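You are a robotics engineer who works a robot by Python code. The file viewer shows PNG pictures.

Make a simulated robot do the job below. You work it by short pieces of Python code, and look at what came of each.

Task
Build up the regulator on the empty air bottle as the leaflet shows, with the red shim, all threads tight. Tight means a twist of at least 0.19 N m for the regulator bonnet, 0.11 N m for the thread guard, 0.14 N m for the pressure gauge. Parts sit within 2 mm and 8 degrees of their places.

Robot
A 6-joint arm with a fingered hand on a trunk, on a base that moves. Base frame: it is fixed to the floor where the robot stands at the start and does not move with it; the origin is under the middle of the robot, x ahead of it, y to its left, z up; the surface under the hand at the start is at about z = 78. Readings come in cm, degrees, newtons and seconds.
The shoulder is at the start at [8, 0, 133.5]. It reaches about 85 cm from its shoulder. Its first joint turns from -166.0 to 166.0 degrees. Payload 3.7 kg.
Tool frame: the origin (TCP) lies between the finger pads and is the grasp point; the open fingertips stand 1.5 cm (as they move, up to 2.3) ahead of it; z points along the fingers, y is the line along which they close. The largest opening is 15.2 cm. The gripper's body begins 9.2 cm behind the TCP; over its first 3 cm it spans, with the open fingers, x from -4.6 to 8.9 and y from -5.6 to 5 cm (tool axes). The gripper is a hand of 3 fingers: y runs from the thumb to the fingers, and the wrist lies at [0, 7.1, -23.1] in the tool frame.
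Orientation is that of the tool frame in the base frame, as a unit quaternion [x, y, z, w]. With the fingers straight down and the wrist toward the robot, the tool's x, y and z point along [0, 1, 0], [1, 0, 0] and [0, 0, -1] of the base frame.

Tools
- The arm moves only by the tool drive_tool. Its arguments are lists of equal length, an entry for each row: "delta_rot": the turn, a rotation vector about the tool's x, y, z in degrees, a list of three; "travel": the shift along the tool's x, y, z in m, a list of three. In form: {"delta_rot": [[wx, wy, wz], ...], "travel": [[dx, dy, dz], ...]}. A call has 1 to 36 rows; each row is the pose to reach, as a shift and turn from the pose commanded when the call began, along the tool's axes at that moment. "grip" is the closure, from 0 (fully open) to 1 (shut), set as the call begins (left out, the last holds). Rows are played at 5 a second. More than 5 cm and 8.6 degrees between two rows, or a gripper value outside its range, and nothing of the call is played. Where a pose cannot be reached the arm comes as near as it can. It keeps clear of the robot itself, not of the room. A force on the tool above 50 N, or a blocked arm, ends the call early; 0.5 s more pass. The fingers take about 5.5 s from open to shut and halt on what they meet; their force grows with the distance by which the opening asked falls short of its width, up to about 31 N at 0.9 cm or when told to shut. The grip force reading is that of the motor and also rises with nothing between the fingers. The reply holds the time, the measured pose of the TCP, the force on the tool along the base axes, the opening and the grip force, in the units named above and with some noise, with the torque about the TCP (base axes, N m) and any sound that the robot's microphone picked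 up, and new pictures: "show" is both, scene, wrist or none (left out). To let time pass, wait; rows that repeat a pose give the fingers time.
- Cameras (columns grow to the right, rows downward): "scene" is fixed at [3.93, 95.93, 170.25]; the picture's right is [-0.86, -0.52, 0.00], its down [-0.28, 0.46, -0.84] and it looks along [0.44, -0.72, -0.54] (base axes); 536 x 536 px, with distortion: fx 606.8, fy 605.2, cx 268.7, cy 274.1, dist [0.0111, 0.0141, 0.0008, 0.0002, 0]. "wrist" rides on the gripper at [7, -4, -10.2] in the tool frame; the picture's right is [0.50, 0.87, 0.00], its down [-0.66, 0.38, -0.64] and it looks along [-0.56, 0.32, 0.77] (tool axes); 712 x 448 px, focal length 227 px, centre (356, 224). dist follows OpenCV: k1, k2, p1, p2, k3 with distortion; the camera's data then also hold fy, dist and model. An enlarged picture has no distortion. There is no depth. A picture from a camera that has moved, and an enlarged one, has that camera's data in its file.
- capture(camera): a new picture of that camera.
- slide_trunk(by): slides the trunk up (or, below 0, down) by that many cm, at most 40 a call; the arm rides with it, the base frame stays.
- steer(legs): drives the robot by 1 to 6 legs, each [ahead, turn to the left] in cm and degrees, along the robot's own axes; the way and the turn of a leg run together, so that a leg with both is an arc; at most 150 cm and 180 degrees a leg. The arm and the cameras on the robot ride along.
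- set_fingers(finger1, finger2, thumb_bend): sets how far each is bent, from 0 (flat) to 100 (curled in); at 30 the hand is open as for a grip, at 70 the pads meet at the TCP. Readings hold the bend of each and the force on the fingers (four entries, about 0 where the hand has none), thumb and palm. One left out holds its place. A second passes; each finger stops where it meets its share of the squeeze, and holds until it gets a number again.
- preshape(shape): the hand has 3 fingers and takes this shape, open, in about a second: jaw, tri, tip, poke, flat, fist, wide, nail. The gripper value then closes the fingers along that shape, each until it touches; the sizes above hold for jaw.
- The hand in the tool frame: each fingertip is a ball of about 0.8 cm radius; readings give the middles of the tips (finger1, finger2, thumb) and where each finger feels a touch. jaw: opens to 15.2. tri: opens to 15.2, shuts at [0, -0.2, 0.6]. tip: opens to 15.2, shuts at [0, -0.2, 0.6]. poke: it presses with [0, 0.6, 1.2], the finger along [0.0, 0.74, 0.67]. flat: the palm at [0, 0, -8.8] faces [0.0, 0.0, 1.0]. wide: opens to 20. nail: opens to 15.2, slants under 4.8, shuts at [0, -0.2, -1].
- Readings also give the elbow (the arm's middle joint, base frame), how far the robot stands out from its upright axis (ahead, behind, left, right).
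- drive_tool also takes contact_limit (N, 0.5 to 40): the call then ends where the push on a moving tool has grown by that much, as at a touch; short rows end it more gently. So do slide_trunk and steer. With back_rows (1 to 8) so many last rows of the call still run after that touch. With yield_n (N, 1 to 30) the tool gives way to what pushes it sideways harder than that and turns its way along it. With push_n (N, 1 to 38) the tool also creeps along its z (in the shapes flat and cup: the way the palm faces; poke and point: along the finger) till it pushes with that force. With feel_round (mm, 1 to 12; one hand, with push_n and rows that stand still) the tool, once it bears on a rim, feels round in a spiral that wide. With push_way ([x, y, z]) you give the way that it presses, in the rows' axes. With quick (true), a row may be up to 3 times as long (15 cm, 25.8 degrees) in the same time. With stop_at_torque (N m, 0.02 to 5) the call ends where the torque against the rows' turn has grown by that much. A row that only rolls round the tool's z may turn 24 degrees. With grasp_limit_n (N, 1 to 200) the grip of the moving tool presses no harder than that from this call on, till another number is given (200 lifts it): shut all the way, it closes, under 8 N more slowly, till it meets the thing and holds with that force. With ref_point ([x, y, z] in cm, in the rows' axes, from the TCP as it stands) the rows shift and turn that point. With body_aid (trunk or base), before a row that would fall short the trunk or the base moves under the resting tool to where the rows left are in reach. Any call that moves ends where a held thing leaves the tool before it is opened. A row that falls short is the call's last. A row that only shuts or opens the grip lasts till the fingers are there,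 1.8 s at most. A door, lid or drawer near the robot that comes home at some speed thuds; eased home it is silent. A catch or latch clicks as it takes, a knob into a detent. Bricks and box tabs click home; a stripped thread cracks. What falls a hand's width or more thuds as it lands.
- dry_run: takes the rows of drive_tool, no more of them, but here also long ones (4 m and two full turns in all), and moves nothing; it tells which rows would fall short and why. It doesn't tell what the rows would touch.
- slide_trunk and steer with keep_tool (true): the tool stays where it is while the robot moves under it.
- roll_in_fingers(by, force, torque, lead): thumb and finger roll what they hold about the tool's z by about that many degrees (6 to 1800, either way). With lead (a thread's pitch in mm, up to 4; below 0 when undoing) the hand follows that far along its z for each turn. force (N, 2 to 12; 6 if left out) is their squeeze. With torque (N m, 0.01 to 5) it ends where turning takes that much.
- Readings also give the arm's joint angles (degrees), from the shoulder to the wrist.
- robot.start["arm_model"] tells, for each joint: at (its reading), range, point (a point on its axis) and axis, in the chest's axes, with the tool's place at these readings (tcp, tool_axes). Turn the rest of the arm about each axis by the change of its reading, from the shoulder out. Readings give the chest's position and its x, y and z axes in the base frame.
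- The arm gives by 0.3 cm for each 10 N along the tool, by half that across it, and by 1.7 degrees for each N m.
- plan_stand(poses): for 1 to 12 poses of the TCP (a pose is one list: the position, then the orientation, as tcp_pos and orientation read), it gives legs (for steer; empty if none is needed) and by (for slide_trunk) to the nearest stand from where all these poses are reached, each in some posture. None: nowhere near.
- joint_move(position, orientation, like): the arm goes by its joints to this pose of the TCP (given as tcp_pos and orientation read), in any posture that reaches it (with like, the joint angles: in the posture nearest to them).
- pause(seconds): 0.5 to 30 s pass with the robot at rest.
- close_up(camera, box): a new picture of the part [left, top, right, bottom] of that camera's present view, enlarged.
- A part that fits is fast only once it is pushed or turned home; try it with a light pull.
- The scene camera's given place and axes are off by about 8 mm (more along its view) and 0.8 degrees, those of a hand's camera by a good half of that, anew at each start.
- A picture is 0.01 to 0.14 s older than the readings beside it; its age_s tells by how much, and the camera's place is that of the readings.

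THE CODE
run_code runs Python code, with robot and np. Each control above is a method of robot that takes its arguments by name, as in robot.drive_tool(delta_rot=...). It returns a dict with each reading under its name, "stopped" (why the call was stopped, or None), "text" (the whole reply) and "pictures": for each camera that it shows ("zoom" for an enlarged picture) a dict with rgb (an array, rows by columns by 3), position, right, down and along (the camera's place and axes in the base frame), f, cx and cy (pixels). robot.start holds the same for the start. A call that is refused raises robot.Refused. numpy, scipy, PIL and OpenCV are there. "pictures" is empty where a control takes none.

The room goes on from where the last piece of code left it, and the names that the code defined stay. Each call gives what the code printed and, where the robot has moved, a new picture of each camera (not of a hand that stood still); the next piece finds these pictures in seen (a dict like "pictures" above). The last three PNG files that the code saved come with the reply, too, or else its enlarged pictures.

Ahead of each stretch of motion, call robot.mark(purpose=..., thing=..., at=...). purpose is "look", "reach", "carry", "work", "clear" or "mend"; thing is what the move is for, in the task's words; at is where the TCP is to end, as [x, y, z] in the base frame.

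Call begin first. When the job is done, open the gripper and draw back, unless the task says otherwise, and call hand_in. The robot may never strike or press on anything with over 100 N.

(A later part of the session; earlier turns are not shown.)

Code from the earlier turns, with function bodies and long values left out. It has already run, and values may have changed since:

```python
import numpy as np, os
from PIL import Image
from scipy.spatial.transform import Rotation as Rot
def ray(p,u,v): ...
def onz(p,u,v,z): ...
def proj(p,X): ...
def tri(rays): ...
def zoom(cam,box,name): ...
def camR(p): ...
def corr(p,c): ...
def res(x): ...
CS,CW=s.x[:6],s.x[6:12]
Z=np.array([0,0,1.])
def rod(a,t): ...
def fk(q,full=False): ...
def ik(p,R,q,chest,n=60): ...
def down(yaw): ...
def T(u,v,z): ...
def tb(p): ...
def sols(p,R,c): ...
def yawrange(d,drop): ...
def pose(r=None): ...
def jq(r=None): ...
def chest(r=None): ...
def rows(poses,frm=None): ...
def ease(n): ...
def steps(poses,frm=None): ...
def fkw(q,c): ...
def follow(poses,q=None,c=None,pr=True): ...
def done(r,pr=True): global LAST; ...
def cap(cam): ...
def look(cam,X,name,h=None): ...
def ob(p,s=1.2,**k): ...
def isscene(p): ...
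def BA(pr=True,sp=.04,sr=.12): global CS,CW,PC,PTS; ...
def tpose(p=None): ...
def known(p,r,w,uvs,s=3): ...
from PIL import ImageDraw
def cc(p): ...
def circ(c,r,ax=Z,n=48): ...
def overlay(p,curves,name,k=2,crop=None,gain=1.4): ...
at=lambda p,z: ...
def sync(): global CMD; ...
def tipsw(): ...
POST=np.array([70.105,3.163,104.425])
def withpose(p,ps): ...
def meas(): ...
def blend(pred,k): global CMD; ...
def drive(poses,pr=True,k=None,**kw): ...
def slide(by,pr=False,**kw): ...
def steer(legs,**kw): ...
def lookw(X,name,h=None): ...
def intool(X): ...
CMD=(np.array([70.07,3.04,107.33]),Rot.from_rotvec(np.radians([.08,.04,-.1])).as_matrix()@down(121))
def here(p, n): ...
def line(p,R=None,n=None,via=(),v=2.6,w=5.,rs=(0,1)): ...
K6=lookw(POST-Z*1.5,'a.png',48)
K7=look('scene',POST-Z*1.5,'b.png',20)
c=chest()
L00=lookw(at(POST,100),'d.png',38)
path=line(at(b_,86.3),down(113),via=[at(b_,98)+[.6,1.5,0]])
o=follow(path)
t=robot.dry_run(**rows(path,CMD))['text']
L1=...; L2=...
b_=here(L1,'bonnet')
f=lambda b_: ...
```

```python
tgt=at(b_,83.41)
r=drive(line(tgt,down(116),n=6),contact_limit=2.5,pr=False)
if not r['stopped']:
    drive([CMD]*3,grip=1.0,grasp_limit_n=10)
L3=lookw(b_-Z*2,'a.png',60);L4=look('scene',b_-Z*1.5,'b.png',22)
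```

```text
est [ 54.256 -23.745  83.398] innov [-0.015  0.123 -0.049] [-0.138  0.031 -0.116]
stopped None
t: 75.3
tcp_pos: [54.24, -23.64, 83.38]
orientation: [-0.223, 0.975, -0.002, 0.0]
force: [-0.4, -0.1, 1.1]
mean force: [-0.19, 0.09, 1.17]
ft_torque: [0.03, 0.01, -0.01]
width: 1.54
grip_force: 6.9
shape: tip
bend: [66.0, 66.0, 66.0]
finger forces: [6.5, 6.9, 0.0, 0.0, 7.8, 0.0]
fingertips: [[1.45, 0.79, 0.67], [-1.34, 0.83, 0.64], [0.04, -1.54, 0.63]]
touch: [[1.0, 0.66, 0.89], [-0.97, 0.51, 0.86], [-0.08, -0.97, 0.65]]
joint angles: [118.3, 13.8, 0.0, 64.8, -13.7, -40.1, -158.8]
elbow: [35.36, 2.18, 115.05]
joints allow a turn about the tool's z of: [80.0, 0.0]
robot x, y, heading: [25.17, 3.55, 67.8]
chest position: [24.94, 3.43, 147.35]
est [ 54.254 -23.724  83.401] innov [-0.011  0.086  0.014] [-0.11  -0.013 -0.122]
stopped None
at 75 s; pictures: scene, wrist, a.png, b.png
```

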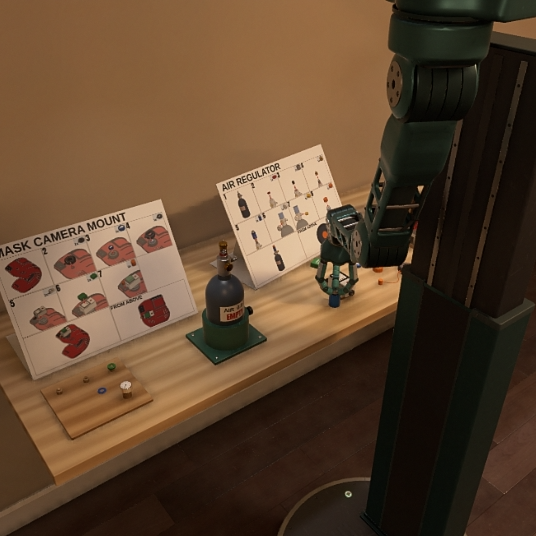

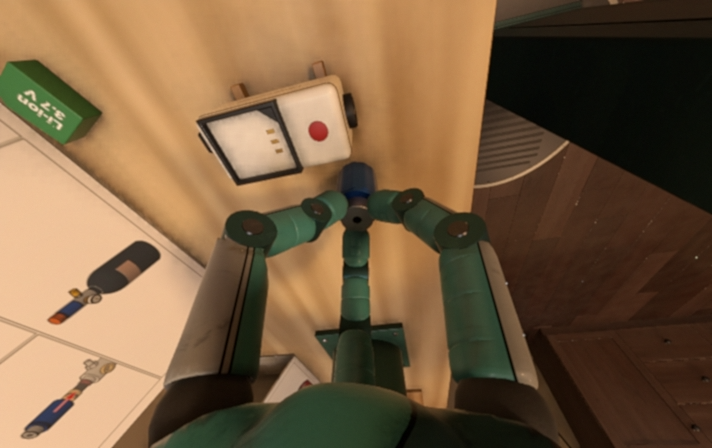

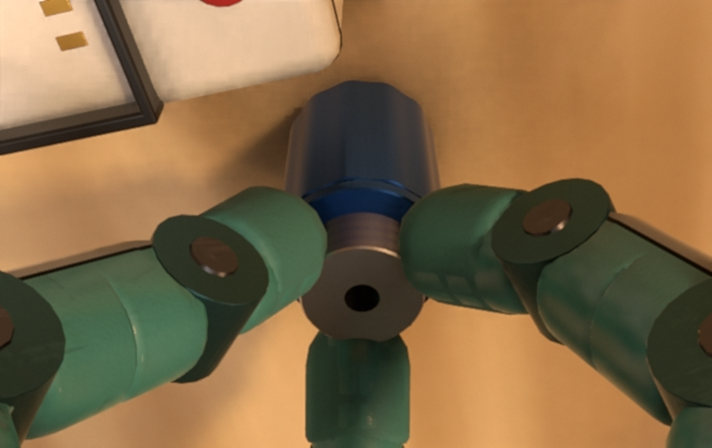

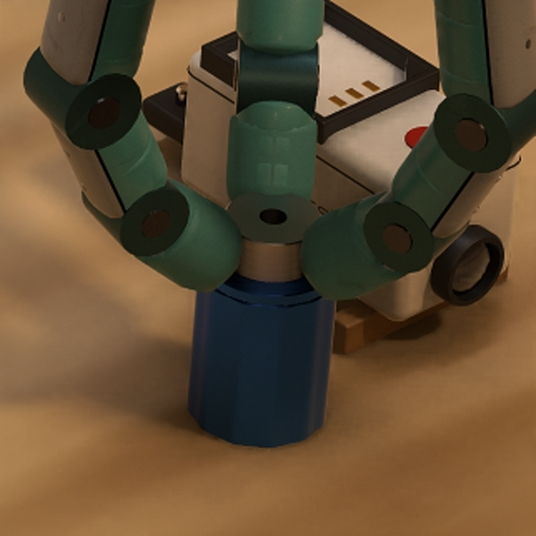

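```python
AXIS=np.array([70.103,3.125,0])
robot.mark(purpose='carry',thing='regulator bonnet',at=at(AXIS,107.2).tolist())
p_=CMD[0]
path=line(at(AXIS,111.5),down(125),via=[p_+Z*7,[62,-10,107],[68.6,.6,112.0]],v=1.9,rs=(.15,.95));o=follow(path);print(steps(path))
t=robot.dry_run(**rows(path,CMD))['text'];print(t)
if o[:,-1].max()<.05 and t.startswith('every'):
    drive(path)
    M1=lookw(CMD[0]-Z*4.5,'a.png',55);M2=look('scene',CMD[0]-Z*5,'b.png',28)
```

```text
jmin [  70.7   10.5   67.3  -32.  -107.3 -165.2    0. ] jmax [ 118.4   25.1  118.6   -9.7  -42.1 -145.6    0. ] end [  70.7   25.1  111.6  -32.  -106.6 -145.6    0. ]
(np.float64(2.584534536366317), np.float64(0.555562342665096))
every row is in reach
fingertips at the last pose, as now bent (base frame): [[68.5, 3.0, 110.8], [70.8, 4.6, 110.8], [71.0, 2.0, 110.8]]
t: 81.2
tcp_pos: [70.17, 3.23, 111.38]
orientation: [-0.3, 0.954, 0.001, -0.001]
force: [0.0, -0.8, -0.4]
ft_torque: [-0.01, 0.0, -0.04]
width: 1.54
grip_force: 6.9
shape: tip
bend: [66.0, 66.0, 66.0]
finger forces: [6.2, 6.3, 0.1, 0.0, 7.2, 0.0]
fingertips: [[1.45, 0.79, 0.67], [-1.34, 0.83, 0.64], [0.04, -1.54, 0.63]]
touch: [[1.03, 0.67, 0.95], [-1.04, 0.65, 0.74], [-0.1, -0.95, 0.66]]
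joint angles: [70.7, 25.2, 0.0, 111.2, -31.9, -106.5, -145.4]
elbow: [45.58, 9.94, 118.4]
joints allow a turn about the tool's z of: [20.0, -30.0]
robot x, y, heading: [25.17, 3.54, 67.8]
chest position: [24.96, 3.43, 147.35]
est [ 70.152   3.186 111.455] innov [ 0.099  0.122 -0.089] [ 0.023  0.024 -0.031]
stopped None
at 81 s; pictures: scene, wrist, a.png, b.png
```

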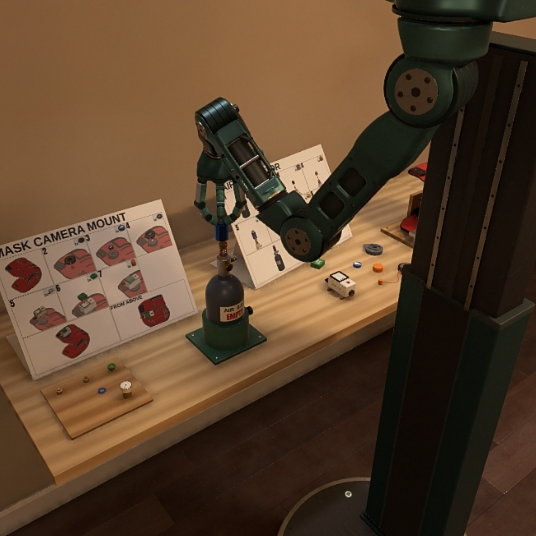

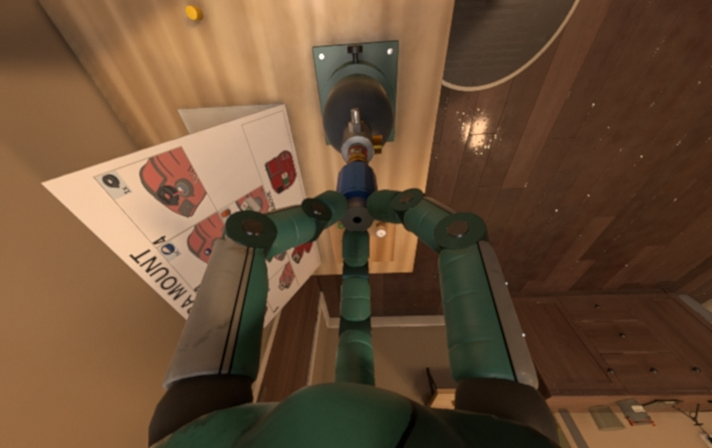

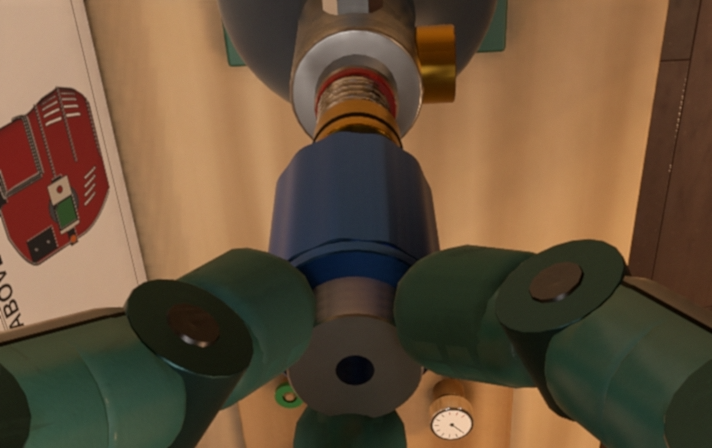

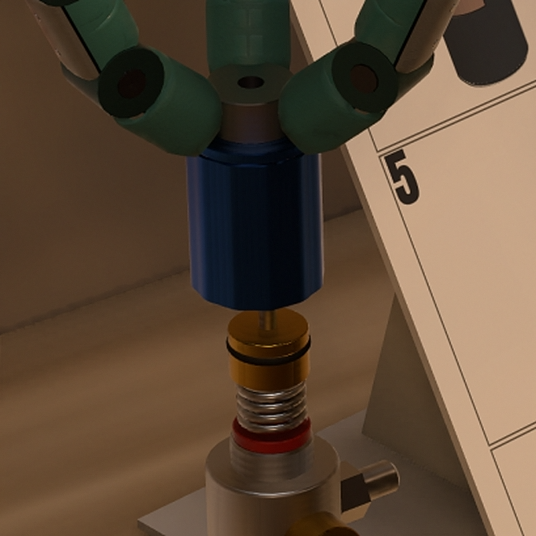

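```python
X,e=tri([ray(cc(M1),355,370),ray(cc(M2),250.5,82)]);print(X,e,intool(X))
M3=lookw(at(AXIS,105),'c.png',38)
p2=PTS['pin2']
cv=[circ(X-Z*.05,1.05),circ(X-Z*1.1,1.48),circ(X-Z*5,1.48),circ(at(AXIS,101.15),1.5),circ(at(p2,104.55),.97)]
overlay(M3,cv,'a.png',k=3,crop=[210,20,500,448],gain=1.8);overlay(M2,cv,'b.png',k=3,crop=[160,60,360,510],gain=2)
```

```text
[ 70.199   3.279 111.152] [np.float64(0.07968363447972585), np.float64(0.0796836344797278)] [-0.092  0.05   0.304]
at 81 s; pictures: c.png, a.png, b.png
```

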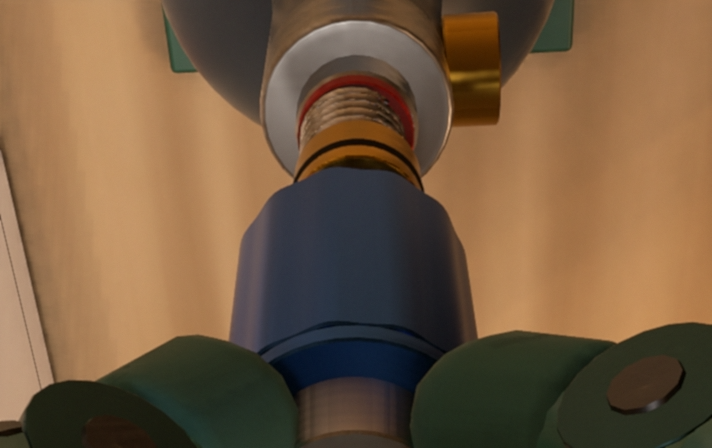

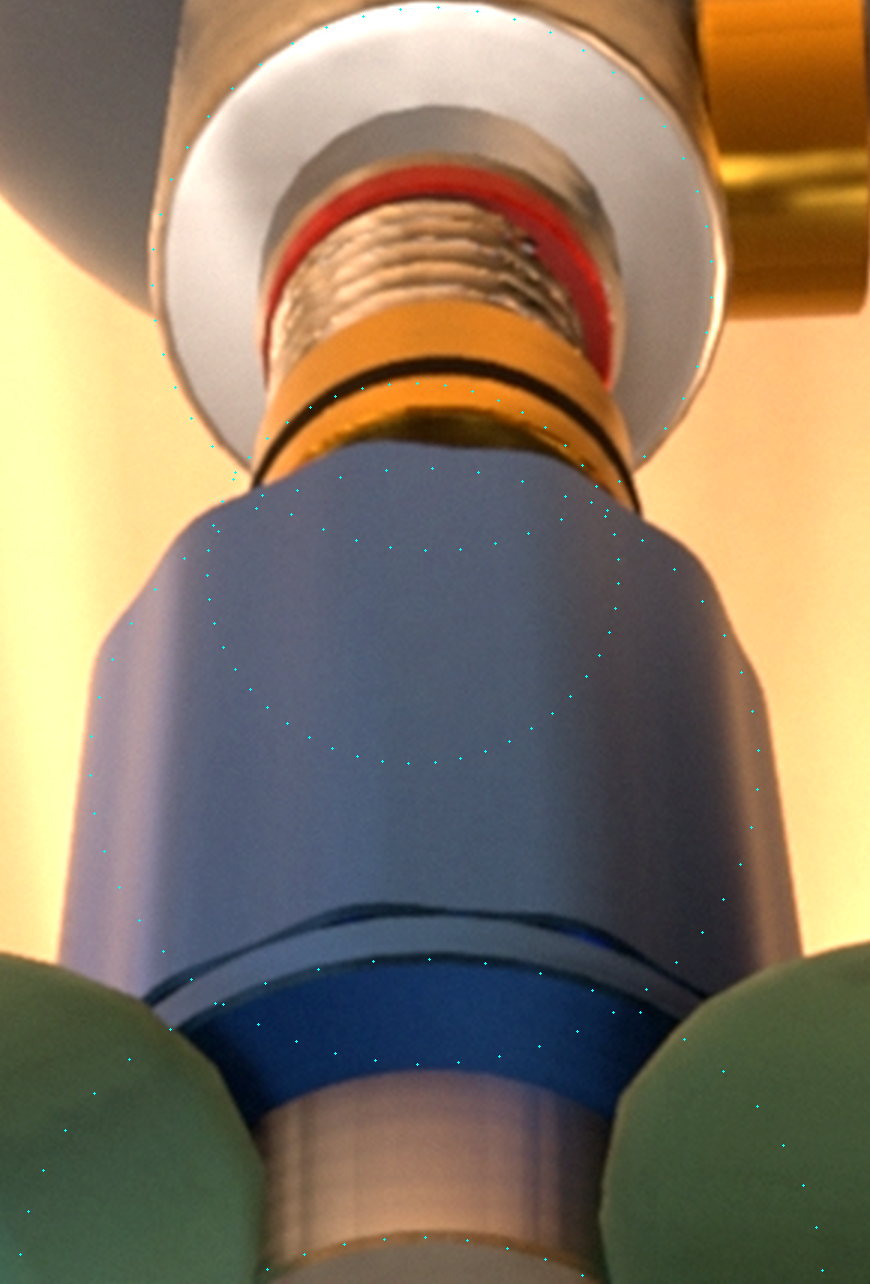

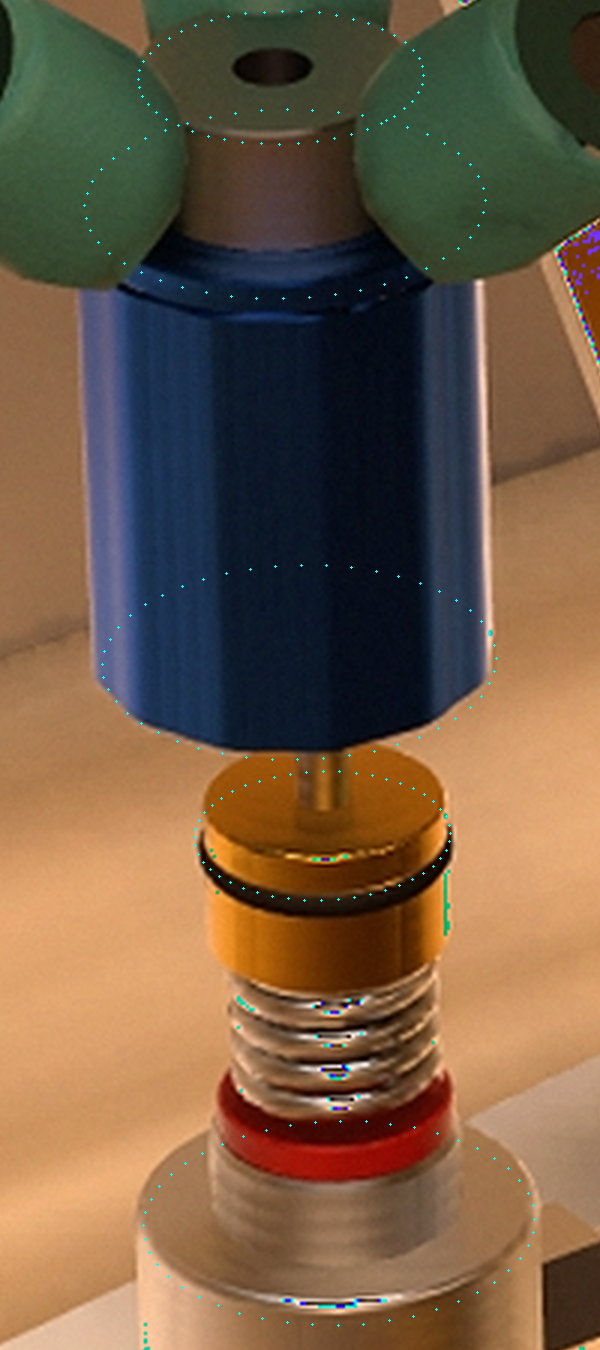

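```python
def overlay(p,curves,name,k=2,crop=None,gain=1.4):
    im=Image.fromarray(np.clip(p['rgb']*float(gain),0,255).astype(np.uint8));im=im.resize((im.width*k,im.height*k),Image.LANCZOS);d=ImageDraw.Draw(im);q=cc(p)
    for c_ in curves:
        for X in np.atleast_2d(c_):
            u,v=proj(q,X)*k;d.ellipse([u-1,v-1,u+1,v+1],fill=(0,255,255))
    if crop: im=im.crop([x*k for x in crop])
    im.save(name)
p_=CMD[0]+[-.14,-.165,0]
path=[(at(p_,z),down(125)) for z in (111.25,110.9,110.55,110.3,110.05,109.8,109.4,108.95,108.5,108.05,107.7,107.45,107.25,107.05,106.85)]
drive(path,contact_limit=3)
M4=lookw(CMD[0]-Z*4.5,'a.png',55);M5=look('scene',at(AXIS,104),'b.png',26)
```

```text
t: 84.5
tcp_pos: [70.15, 3.03, 107.2]
orientation: [-0.301, 0.954, 0.002, -0.001]
force: [1.0, 1.0, -2.3]
ft_torque: [0.06, 0.05, -0.03]
width: 1.57
grip_force: 8.7
shape: tip
bend: [66.0, 66.0, 66.0]
finger forces: [6.6, 8.6, 0.0, 0.0, 8.5, 0.0]
fingertips: [[1.45, 0.79, 0.67], [-1.34, 0.83, 0.64], [0.04, -1.54, 0.63]]
touch: [[0.9, 0.76, 1.03], [-1.04, 0.63, 0.9], [-0.08, -0.97, 0.59]]
joint angles: [71.1, 21.0, 0.0, 107.6, -30.6, -99.7, -141.5]
elbow: [43.47, 10.39, 116.76]
joints allow a turn about the tool's z of: [30.0, -30.0]
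robot x, y, heading: [25.17, 3.55, 67.8]
chest position: [24.94, 3.32, 147.27]
stopped in row 14: the force on the tool changed by as much as was asked; the commanded pose now lies on the row's line, as far along as the tool got
est [ 70.138   3.006 107.229] innov [ 0.126 -0.014  0.379] [0.13  0.155 0.152]
stopped stopped in row 14: the force on the tool changed by as much as was asked; the commanded pose now lies on the row's line, as far along as the tool got
at 85 s; pictures: scene, wrist, a.png, b.png
```

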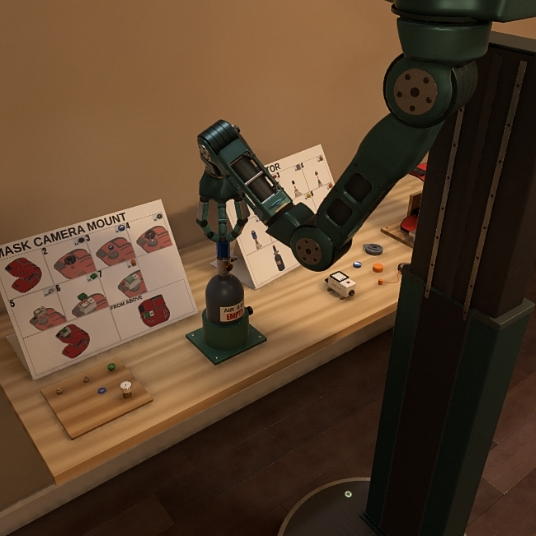

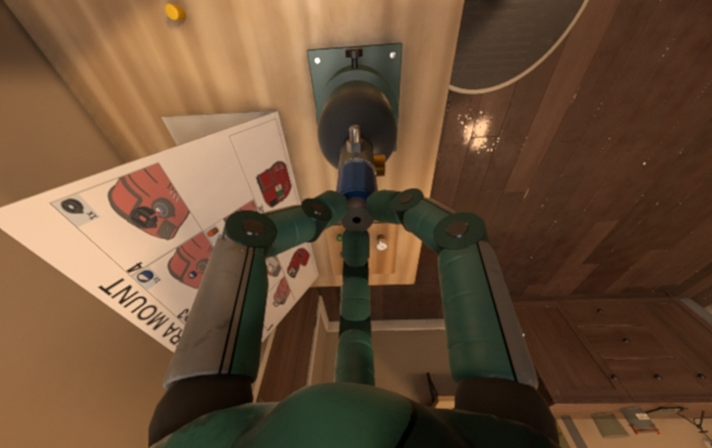

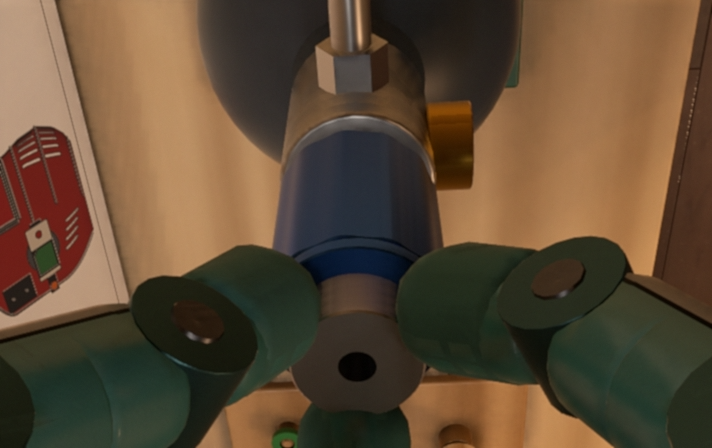

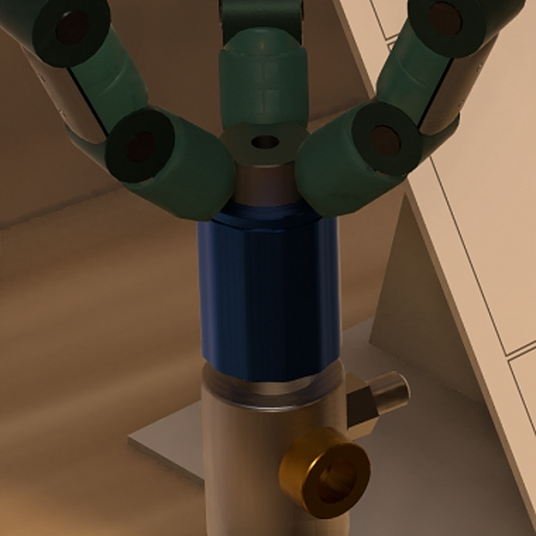

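```python
X,e=tri([ray(cc(M4),357,367),ray(cc(M5),265,141.5)]);print(X,e,intool(X))
Xw=onz(cc(M4),357,367,X[2]);print(Xw,intool(Xw))
robot.mark(purpose='work',thing='regulator bonnet',at=at(AXIS,104.9).tolist())
p_=CMD[0].copy();t_=at(Xw,X[2]-1.35)
drive([(p_,down(125))]*4+[(p_+(t_-p_)*s,down(125)) for s in (.15,.5,.85,1)],grip=.74,contact_limit=4)
M4=lookw(CMD[0]-Z*1.5,'a.png',55);M5=look('scene',at(AXIS,104),'b.png',26)
```

```text
[ 70.158   3.059 106.936] [np.float64(0.01924825806432822), np.float64(0.01924825806435806)] [-0.046  0.03   0.293]
[ 70.139   3.047 106.936] [-0.024  0.032  0.293]
t: 86.6
tcp_pos: [70.03, 3.04, 105.57]
orientation: [-0.302, 0.953, -0.002, 0.001]
force: [-0.7, 0.3, -0.1]
ft_torque: [-0.01, -0.02, 0.0]
width: 3.95
grip_force: 0.1
shape: tip
bend: [60.0, 60.0, 60.0]
finger forces: [0.1, 0.0, 0.1, 0.0, 0.0, 0.0]
fingertips: [[2.4, 1.36, 0.54], [-2.37, 1.47, 0.58], [0.02, -2.81, 0.6]]
joint angles: [70.8, 19.5, 0.0, 105.8, -30.9, -96.7, -139.7]
elbow: [42.71, 9.99, 116.38]
joints allow a turn about the tool's z of: [40.0, -30.0]
robot x, y, heading: [25.17, 3.55, 67.8]
chest position: [24.78, 3.48, 147.37]
est [ 70.127   3.043 105.59 ] innov [-0.047 -0.016  0.015] [-0.364 -0.13   0.111]
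stopped None
at 87 s; pictures: scene, wrist, a.png, b.png
```

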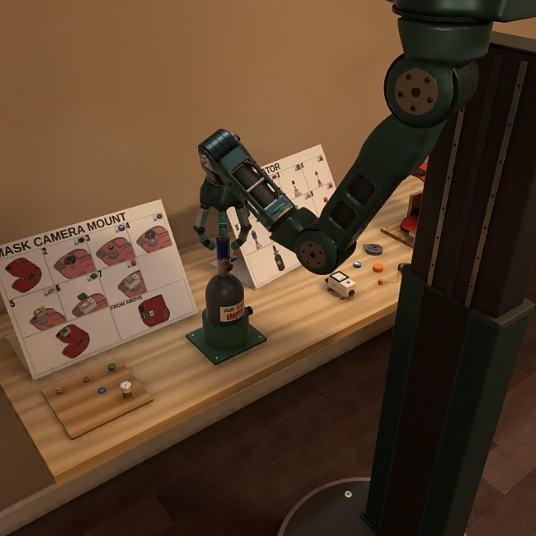

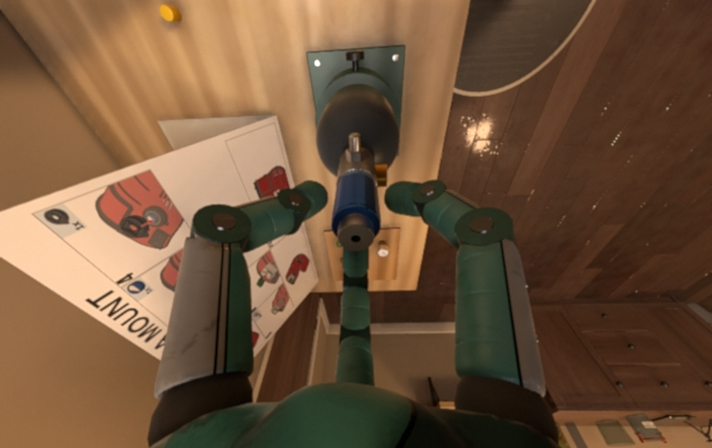

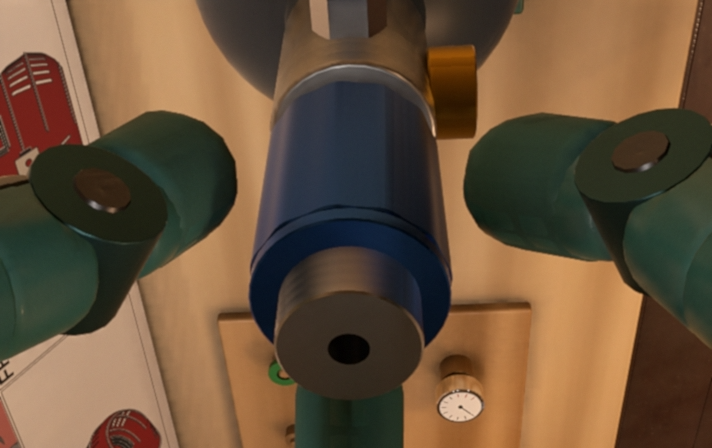

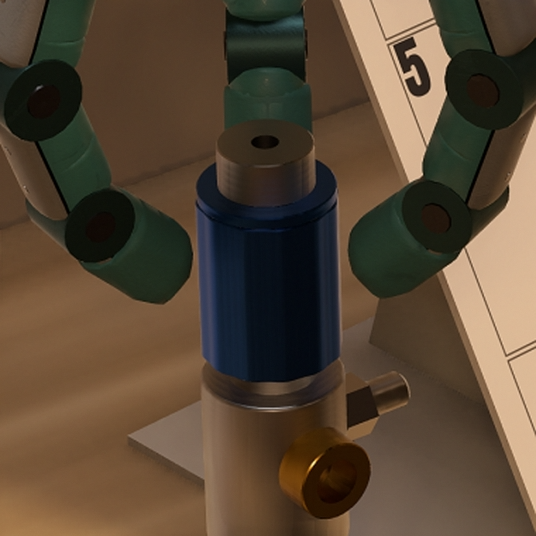

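```python
def roll(**kw):
    r=done(robot.roll_in_fingers(**kw));blend(CMD,1);return r
roll(by=360,force=8,torque=.26,lead=1.5)
M6=lookw(CMD[0]-Z*1.5,'a.png',55);M7=look('scene',at(AXIS,104),'b.png',26)
```

```text
t: 147.0
tcp_pos: [70.09, 2.89, 105.22]
orientation: [-0.135, 0.991, 0.002, 0.007]
force: [-0.2, -0.4, -0.5]
mean force: [-0.21, -0.02, -0.75]
ft_torque: [-0.01, -0.02, -0.03]
width: 3.5
grip_force: 0.1
shape: tip
bend: [61.0, 60.0, 61.0]
finger forces: [0.1, 0.1, 0.0, 0.0, 0.0, 0.0]
fingertips: [[2.21, 1.23, 0.61], [-2.29, 1.26, 0.63], [0.05, -2.63, 0.62]]
joint angles: [69.6, 22.1, 0.0, 100.8, -39.0, -104.4, -123.3]
elbow: [43.96, 10.5, 116.72]
robot x, y, heading: [25.17, 3.55, 67.8]
chest position: [24.79, 3.48, 147.37]
fingers rolled: 320.0
strokes: 11
est [ 70.064   2.939 105.255] innov [-0.063 -0.104 -0.334] [  0.607  -0.625 -19.515]
at 147 s; pictures: scene, wrist, a.png, b.png
```

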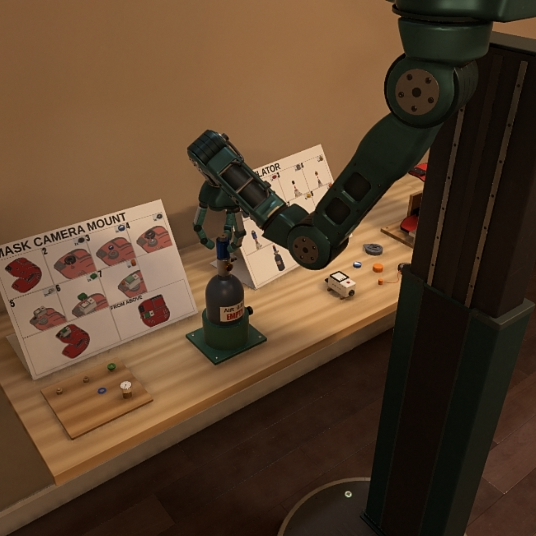

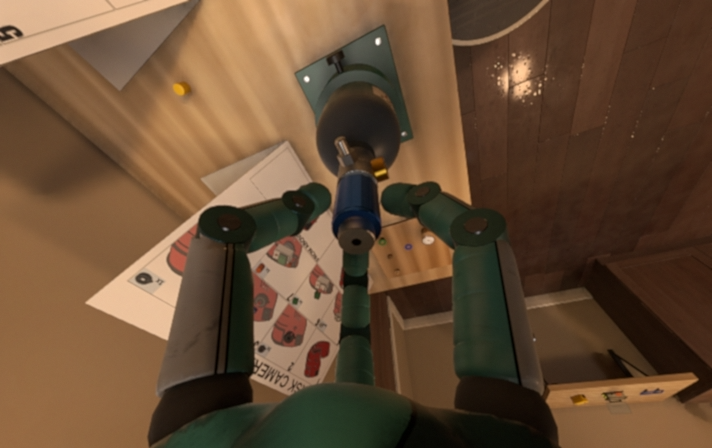

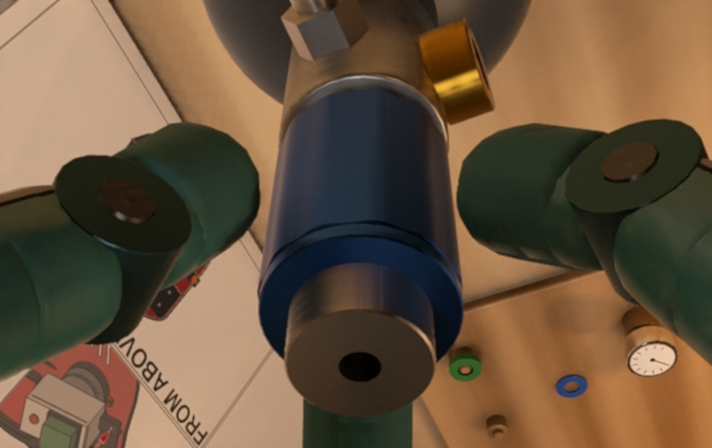

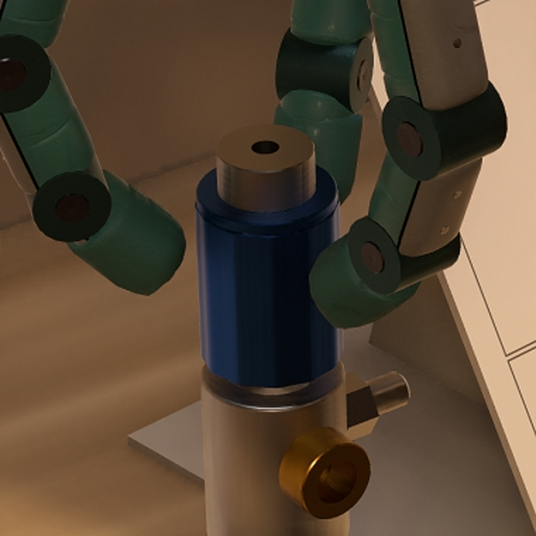

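```python
X,e=tri([ray(cc(M6),360,367),ray(cc(M7),265,147)]);print(X,e,intool(X))
path=line(at([70.12,3.08,0],105.3),down(156),w=6);o=follow(path);print(steps(path))
drive(path)
M6=lookw(CMD[0]-Z*1.5,'a.png',55);M7=look('scene',at(AXIS,104),'b.png',26)
```

```text
[ 70.166   3.045 106.783] [np.float64(0.02931628551739174), np.float64(0.029316285517411143)] [-0.148  0.081 -1.525]
jmin [  69.8   16.5  101.   -38.  -103.1 -167.     0. ] jmax [  75.7   21.9  109.8  -10.3  -87.6 -125.1    0. ] end [  75.7   16.5  109.8  -10.3  -87.6 -167.     0. ]
(np.float64(0.07082413324326538), np.float64(6.069935514815103))
t: 149.5
tcp_pos: [70.07, 3.05, 105.2]
orientation: [-0.541, 0.841, -0.004, -0.001]
force: [0.8, 0.6, 0.2]
ft_torque: [-0.01, 0.01, -0.02]
width: 3.56
grip_force: 0.0
shape: tip
bend: [61.0, 60.0, 61.0]
finger forces: [0.1, 0.0, 0.0, 0.0, 0.0, 0.0]
fingertips: [[2.21, 1.23, 0.61], [-2.29, 1.26, 0.63], [0.05, -2.63, 0.62]]
joint angles: [75.3, 16.2, 0.0, 110.4, -11.2, -87.6, -166.7]
elbow: [40.65, 9.21, 115.48]
joints allow a turn about the tool's z of: [70.0, 0.0]
robot x, y, heading: [25.17, 3.55, 67.8]
chest position: [24.78, 3.48, 147.37]
est [ 70.111   3.085 105.3  ] innov [-0.035  0.022  0.002] [-0.469 -0.107 -0.341]
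stopped None
at 150 s; pictures: scene, wrist, a.png, b.png
```

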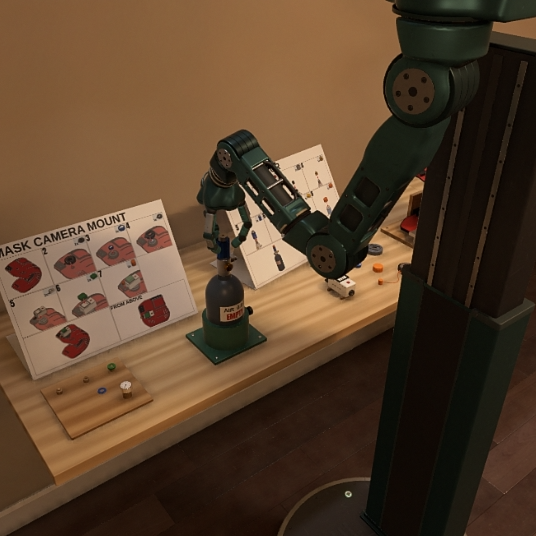

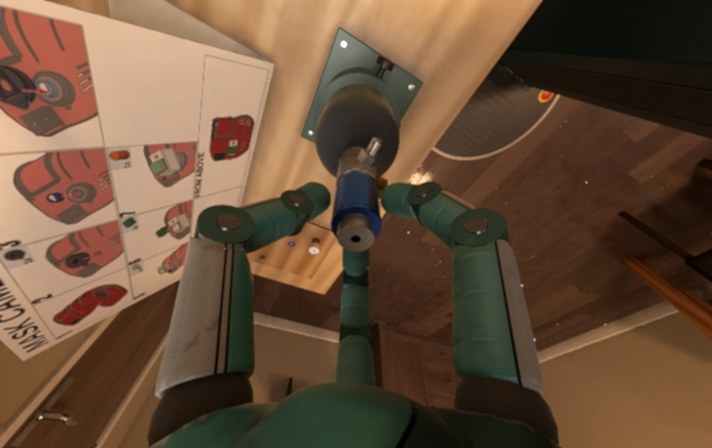

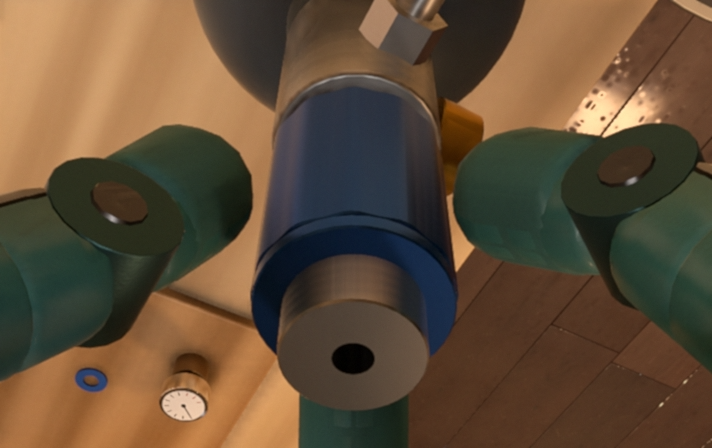

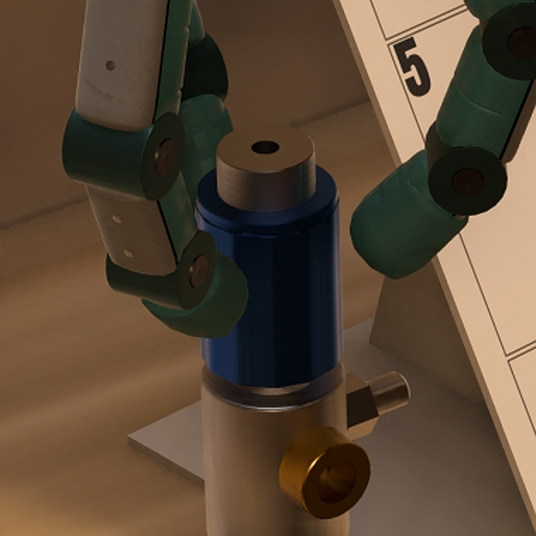

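```python
r=roll(by=1500,force=8,torque=.25,lead=1.5);print(r['stopped'],[k for k in r])
M6=lookw(CMD[0]-Z*1.5,'a.png',55);M7=look('scene',at(AXIS,104),'b.png',26)
```

```text
t: 207.6
tcp_pos: [70.09, 3.06, 104.77]
orientation: [-0.135, 0.991, 0.004, 0.007]
force: [0.4, -1.0, -0.7]
mean force: [0.33, 0.36, -0.4]
ft_torque: [-0.01, -0.01, -0.02]
width: 3.34
grip_force: 0.1
shape: tip
bend: [61.0, 62.0, 62.0]
finger forces: [0.0, 0.0, 0.0, 0.1, 0.0, 0.1]
fingertips: [[2.21, 1.23, 0.61], [-2.1, 1.19, 0.6], [0.02, -2.52, 0.62]]
joint angles: [69.6, 22.0, 0.0, 100.1, -38.6, -103.8, -122.9]
elbow: [43.75, 10.4, 117.03]
robot x, y, heading: [25.17, 3.54, 67.8]
chest position: [24.79, 3.47, 147.37]
fingers rolled: 350.0
strokes: 11
est [ 70.119   3.065 104.809] innov [ 0.008 -0.02  -0.491] [  0.887  -0.451 -50.254]
None ['stopped', 'text', 't', 'tcp_pos', 'orientation', 'force', 'mean force', 'ft_torque', 'width', 'grip_force', 'shape', 'bend', 'finger forces', 'fingertips', 'joint angles', 'elbow', 'trunk travel left (down, up)', 'robot x, y, heading', 'stands out', 'chest position', 'chest axes', 'fingers rolled', 'strokes', 'pictures']
at 208 s; pictures: scene, wrist, a.png, b.png
```

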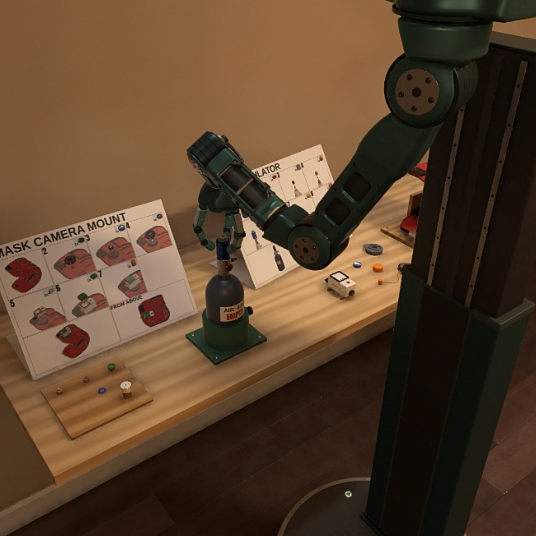

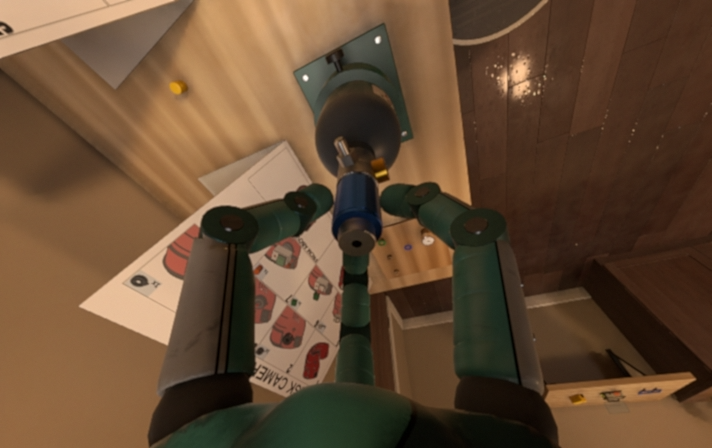

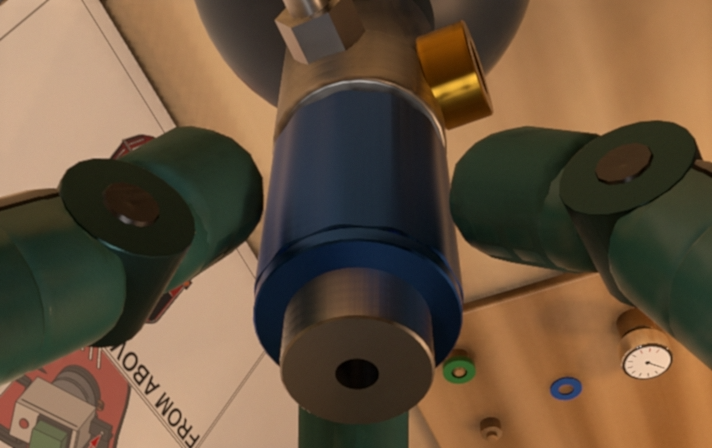

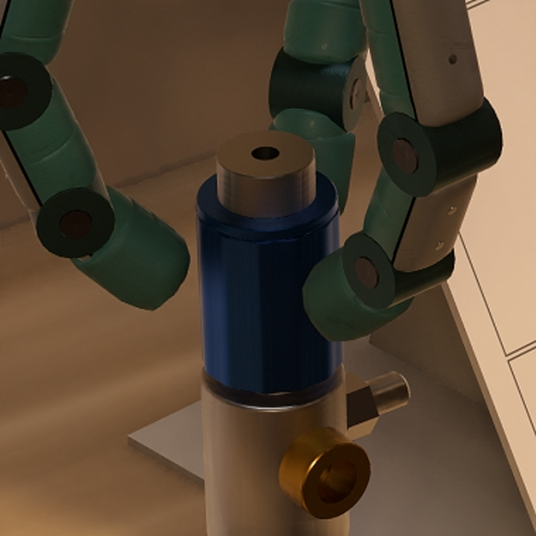

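```python
CMD=(CMD[0],Rot.from_rotvec(np.radians([.4,-.25,0])).as_matrix()@down(105.6))
def brief(r,tag=''):
    print(tag,'t',r['t'],'F',r.get('mean force',r['force']),'T',r['ft_torque'],'w',r['width'],'ff',[r['finger forces'][i] for i in (0,1,4)],'|',r['stopped'] or '',[l for l in r['text'].split('\n') if 'sound' in l or 'heard' in l or 'short' in l])
def dq(poses,tag='',k=.12,**kw):
    global CMD
    r=robot.drive_tool(**rows(poses,CMD),**kw);done(r,False);brief(r,tag)
    pred=(np.array(poses[-1][0],float),poses[-1][1]);m=pose(r)
    if r['stopped']:
        rv=Rot.from_matrix(pred[1].T@m[1]).as_rotvec();CMD=(pred[0],pred[1]@rod(Z,rv[2]))
    else: CMD=(pred[0]+k*(m[0]-pred[0]),pred[1])
    return r
def sweep(p0,p1,R0,deg,n): return [(p0+(p1-p0)*s,R0@rod(Z,np.radians(deg*s))) for s in ease(n)]
def stroke(pc,Ra,deg,gopen,glim,tq,lead=.15,n=6):
    a,R0=CMD
    back=line(pc,Ra,n=max(3,int(np.ceil(np.degrees(Rot.from_matrix(R0.T@Ra).magnitude())/6.3))))
    r=dq([CMD]+back,'back',grip=gopen)
    if r['stopped']: return r
    r=dq([CMD],'shut',grip=1.0,grasp_limit_n=glim,k=0)
    if r['stopped']: return r
    return dq(sweep(CMD[0],CMD[0]+CMD[1][:,2]*lead*deg/360,CMD[1],deg,n),'turn',stop_at_torque=tq,k=0)
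follow(sweep(np.array([70.12,3.08,104.9]),np.array([70.12,3.08,104.9]),down(156),64,6))
zc=105.0
for i in range(2):
    r=stroke(np.array([70.12,3.08,zc]),down(156),64,.765,8,.15);zc-=.15*64/360
    print(pose()[0],np.degrees(Rot.from_matrix(pose()[1]@CMD[1].T).as_rotvec()))
    if r['stopped']:break
M6=lookw(CMD[0]-Z*1.5,'a.png',55);M7=look('scene',at(AXIS,104),'b.png',26)
```

```text
jmin [  68.8   16.6   94.7  -43.3 -110.6 -160.4    0. ] jmax [  74.4   25.1  108.7  -15.3  -88.  -112.3    0. ] end [  68.8   25.1   94.7  -43.3 -110.6 -112.3    0. ]
back t 210.0 F [0.5, 0.1, 0.6] T [0.05, 0.0, 0.04] w 3.63 ff [0.0, 0.1, 0.1] |  []
shut t 211.3 F [0.18, -0.21, 0.45] T [0.01, 0.0, 0.0] w 2.59 ff [4.0, 4.7, 4.3] |  []
turn t 213.6 F [0.5, -1.1, -2.5] T [-0.03, -0.02, 0.04] w 2.59 ff [6.3, 6.0, 6.5] |  []
[ 70.08   2.96 104.93] [ 0.237 -0.454  0.062]
back t 217.7 F [-0.3, -0.5, -0.1] T [0.03, 0.01, 0.01] w 3.41 ff [0.0, 0.0, 0.0] |  []
shut t 218.9 F [0.21, -0.35, 0.2] T [0.03, -0.01, 0.02] w 2.41 ff [7.3, 6.7, 7.5] |  []
turn t 220.5 F [0.3, -1.2, 0.4] T [0.01, 0.02, 0.0] w 2.42 ff [6.9, 6.5, 7.6] |  []
[ 70.18   3.01 105.01] [ 0.125 -0.571 -0.167]
at 220 s; pictures: scene, wrist, a.png, b.png
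```

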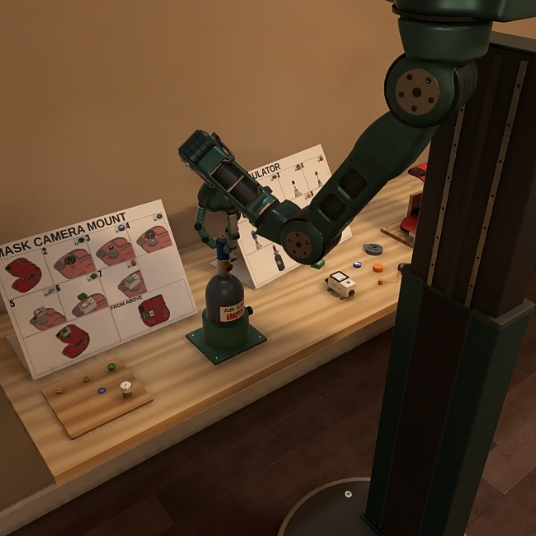

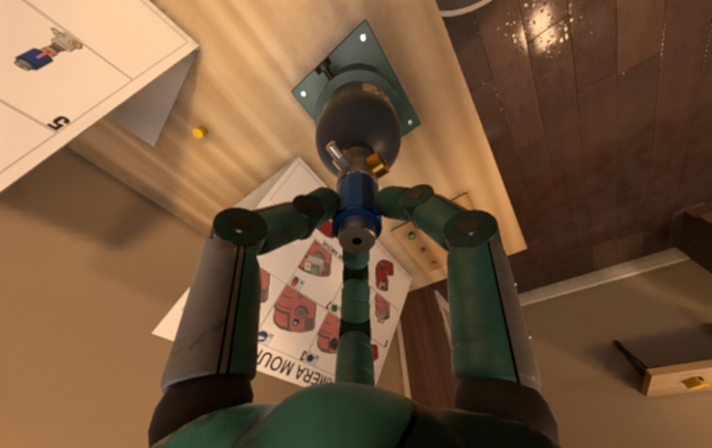

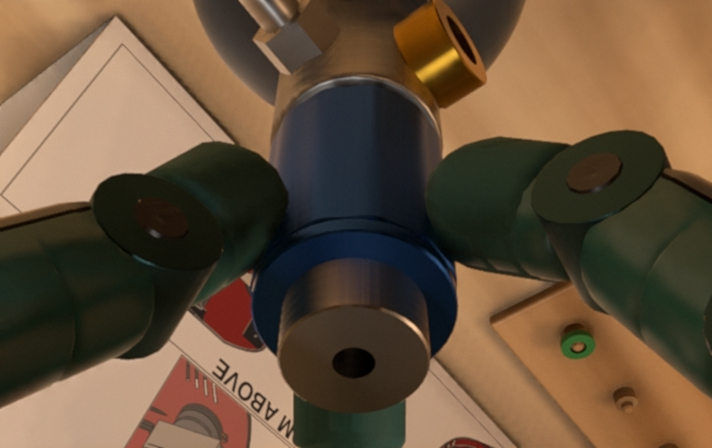

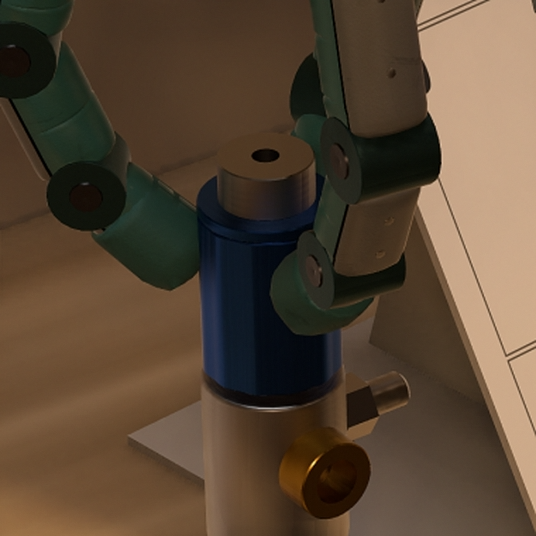

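```python
def stroke(pc,Ra,deg,gopen,glim,tq,lead=.15,n=6):
    a,R0=CMD
    back=line(pc,Ra,n=max(3,int(np.ceil(np.degrees(Rot.from_matrix(R0.T@Ra).magnitude())/11))))
    r=dq([CMD]+back,'back',grip=gopen)
    if r['stopped']: return r
    r=dq([CMD],'shut',grip=1.0,grasp_limit_n=glim,k=0)
    if r['stopped']: return r
    return dq(sweep(CMD[0],CMD[0]+CMD[1][:,2]*lead*deg/360,CMD[1],deg,n),'turn',stop_at_torque=tq,k=0)
for i in range(11):
    r=stroke(np.array([70.12,3.06,zc]),down(156),64,.765,8,.13,n=6 if i<7 else 9);zc-=.15*64/360
    if r['stopped'] or abs(r['ft_torque'][2])>.13:break
print(i,pose()[0],CMD)
M6=lookw(CMD[0]-Z*1.5,'a.png',55);M7=look('scene',at(AXIS,104),'b.png',26)
```

```text
back t 223.2 F [-0.5, 0.8, 0.0] T [0.0, -0.03, -0.03] w 3.43 ff [0.0, 0.0, 0.0] |  []
shut t 224.3 F [0.39, -0.3, 0.52] T [0.0, -0.02, -0.03] w 2.54 ff [7.0, 6.6, 7.6] |  []
turn t 225.9 F [-1.4, -0.8, 0.3] T [-0.05, 0.0, 0.04] w 2.52 ff [7.7, 6.4, 8.1] |  []
back t 228.5 F [-0.5, -0.4, 0.1] T [0.0, -0.02, -0.01] w 3.42 ff [0.1, 0.0, 0.0] |  []
shut t 229.6 F [-0.18, 0.07, -0.12] T [0.01, -0.01, 0.01] w 2.51 ff [5.2, 4.8, 4.8] |  []
turn t 231.6 F [-1.5, -0.9, 0.6] T [-0.01, 0.02, 0.0] w 2.5 ff [6.3, 7.1, 6.6] |  []
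back t 234.7 F [0.1, 0.1, 1.2] T [-0.02, 0.0, 0.02] w 3.66 ff [0.0, 0.0, 0.0] |  []
shut t 236.1 F [0.63, -0.19, 0.1] T [0.02, 0.01, 0.0] w 2.56 ff [6.6, 6.9, 5.9] |  []
turn t 237.7 F [-2.5, -2.9, -0.1] T [-0.01, 0.03, 0.04] w 2.55 ff [7.8, 6.9, 6.6] |  []
back t 240.4 F [0.0, 0.6, 0.7] T [0.0, 0.02, 0.02] w 3.55 ff [0.0, 0.1, 0.0] |  []
shut t 241.4 F [-0.23, -0.39, 0.51] T [0.03, 0.01, 0.0] w 2.54 ff [5.4, 4.4, 3.6] |  []
turn t 243.0 F [-1.5, -1.2, 0.1] T [0.03, 0.0, 0.04] w 2.54 ff [7.7, 6.1, 6.5] |  []
back t 245.6 F [-0.2, -0.1, -0.6] T [0.01, -0.03, 0.03] w 3.66 ff [0.0, 0.1, 0.0] |  []
shut t 246.8 F [0.46, -0.15, 0.26] T [0.0, -0.03, 0.0] w 2.56 ff [3.8, 5.0, 5.8] |  []
turn t 248.8 F [-2.6, -0.3, 0.3] T [-0.03, 0.02, 0.03] w 2.61 ff [4.3, 4.4, 6.0] |  []
back t 251.5 F [-0.7, 0.0, -0.3] T [0.03, 0.02, -0.02] w 3.53 ff [0.1, 0.0, 0.0] |  []
shut t 253.4 F [0.05, 0.09, 0.22] T [0.0, -0.03, -0.01] w 2.47 ff [4.7, 6.6, 5.9] |  []
turn t 255.1 F [-1.7, -0.8, -0.2] T [0.02, 0.0, 0.04] w 2.48 ff [5.0, 6.3, 6.3] |  []
back t 257.7 F [0.1, 0.2, 0.9] T [-0.03, 0.0, 0.02] w 3.48 ff [0.0, 0.0, 0.0] |  []
shut t 259.0 F [0.62, -0.5, 0.15] T [-0.01, 0.02, 0.0] w 2.48 ff [7.1, 6.5, 8.6] |  []
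turn t 260.6 F [-2.2, -1.5, -0.2] T [0.03, 0.03, 0.04] w 2.54 ff [7.8, 5.8, 7.1] |  []
back t 263.3 F [0.1, 0.1, 0.4] T [-0.01, 0.01, 0.0] w 3.36 ff [0.0, 0.0, 0.0] |  []
shut t 264.5 F [0.25, 0.33, 0.32] T [0.0, -0.01, 0.02] w 2.45 ff [4.9, 4.1, 5.5] |  []
turn t 266.8 F [0.1, 0.1, 0.0] T [-0.01, 0.0, 0.03] w 2.48 ff [5.6, 3.9, 6.5] |  []
back t 269.5 F [0.7, 0.7, -0.1] T [0.02, 0.0, 0.0] w 3.45 ff [0.0, 0.1, 0.0] |  []
shut t 270.7 F [-0.04, -0.15, 0.44] T [-0.02, 0.02, -0.01] w 2.52 ff [7.4, 6.7, 7.2] |  []
turn t 272.9 F [-2.8, -2.0, -0.4] T [-0.01, -0.02, 0.04] w 2.57 ff [7.6, 6.0, 7.5] |  []
back t 275.5 F [0.0, -0.4, 0.1] T [-0.01, -0.02, 0.03] w 3.45 ff [0.1, 0.0, 0.1] |  []
shut t 276.5 F [-0.23, -0.15, 0.3] T [0.03, -0.02, -0.02] w 2.58 ff [5.2, 4.6, 4.3] |  []
turn t 278.7 F [-2.2, -0.6, -1.2] T [0.0, 0.05, 0.03] w 2.58 ff [7.3, 6.1, 6.9] |  []
back t 281.3 F [0.5, -0.1, -0.3] T [0.05, 0.0, 0.04] w 3.5 ff [0.1, 0.0, 0.0] |  []
shut t 282.6 F [-0.15, -0.56, 0.43] T [-0.01, 0.01, -0.02] w 2.51 ff [6.2, 4.9, 3.9] |  []
turn t 284.2 F [1.5, 0.7, -0.3] T [0.02, -0.01, -0.05] w 2.52 ff [7.4, 6.8, 6.3] | stopped in row 6: the torque grew by the amount asked; the commanded pose is now the measured one []
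10 [ 70.08   2.96 104.72] (array([ 70.146,   3.07 , 104.661]), array([[-0.794, -0.608,  0.   ],
       [-0.608,  0.794,  0.   ],
       [-0.   , -0.   , -1.   ]]))
at 284 s; pictures: scene, wrist, a.png, b.png
```

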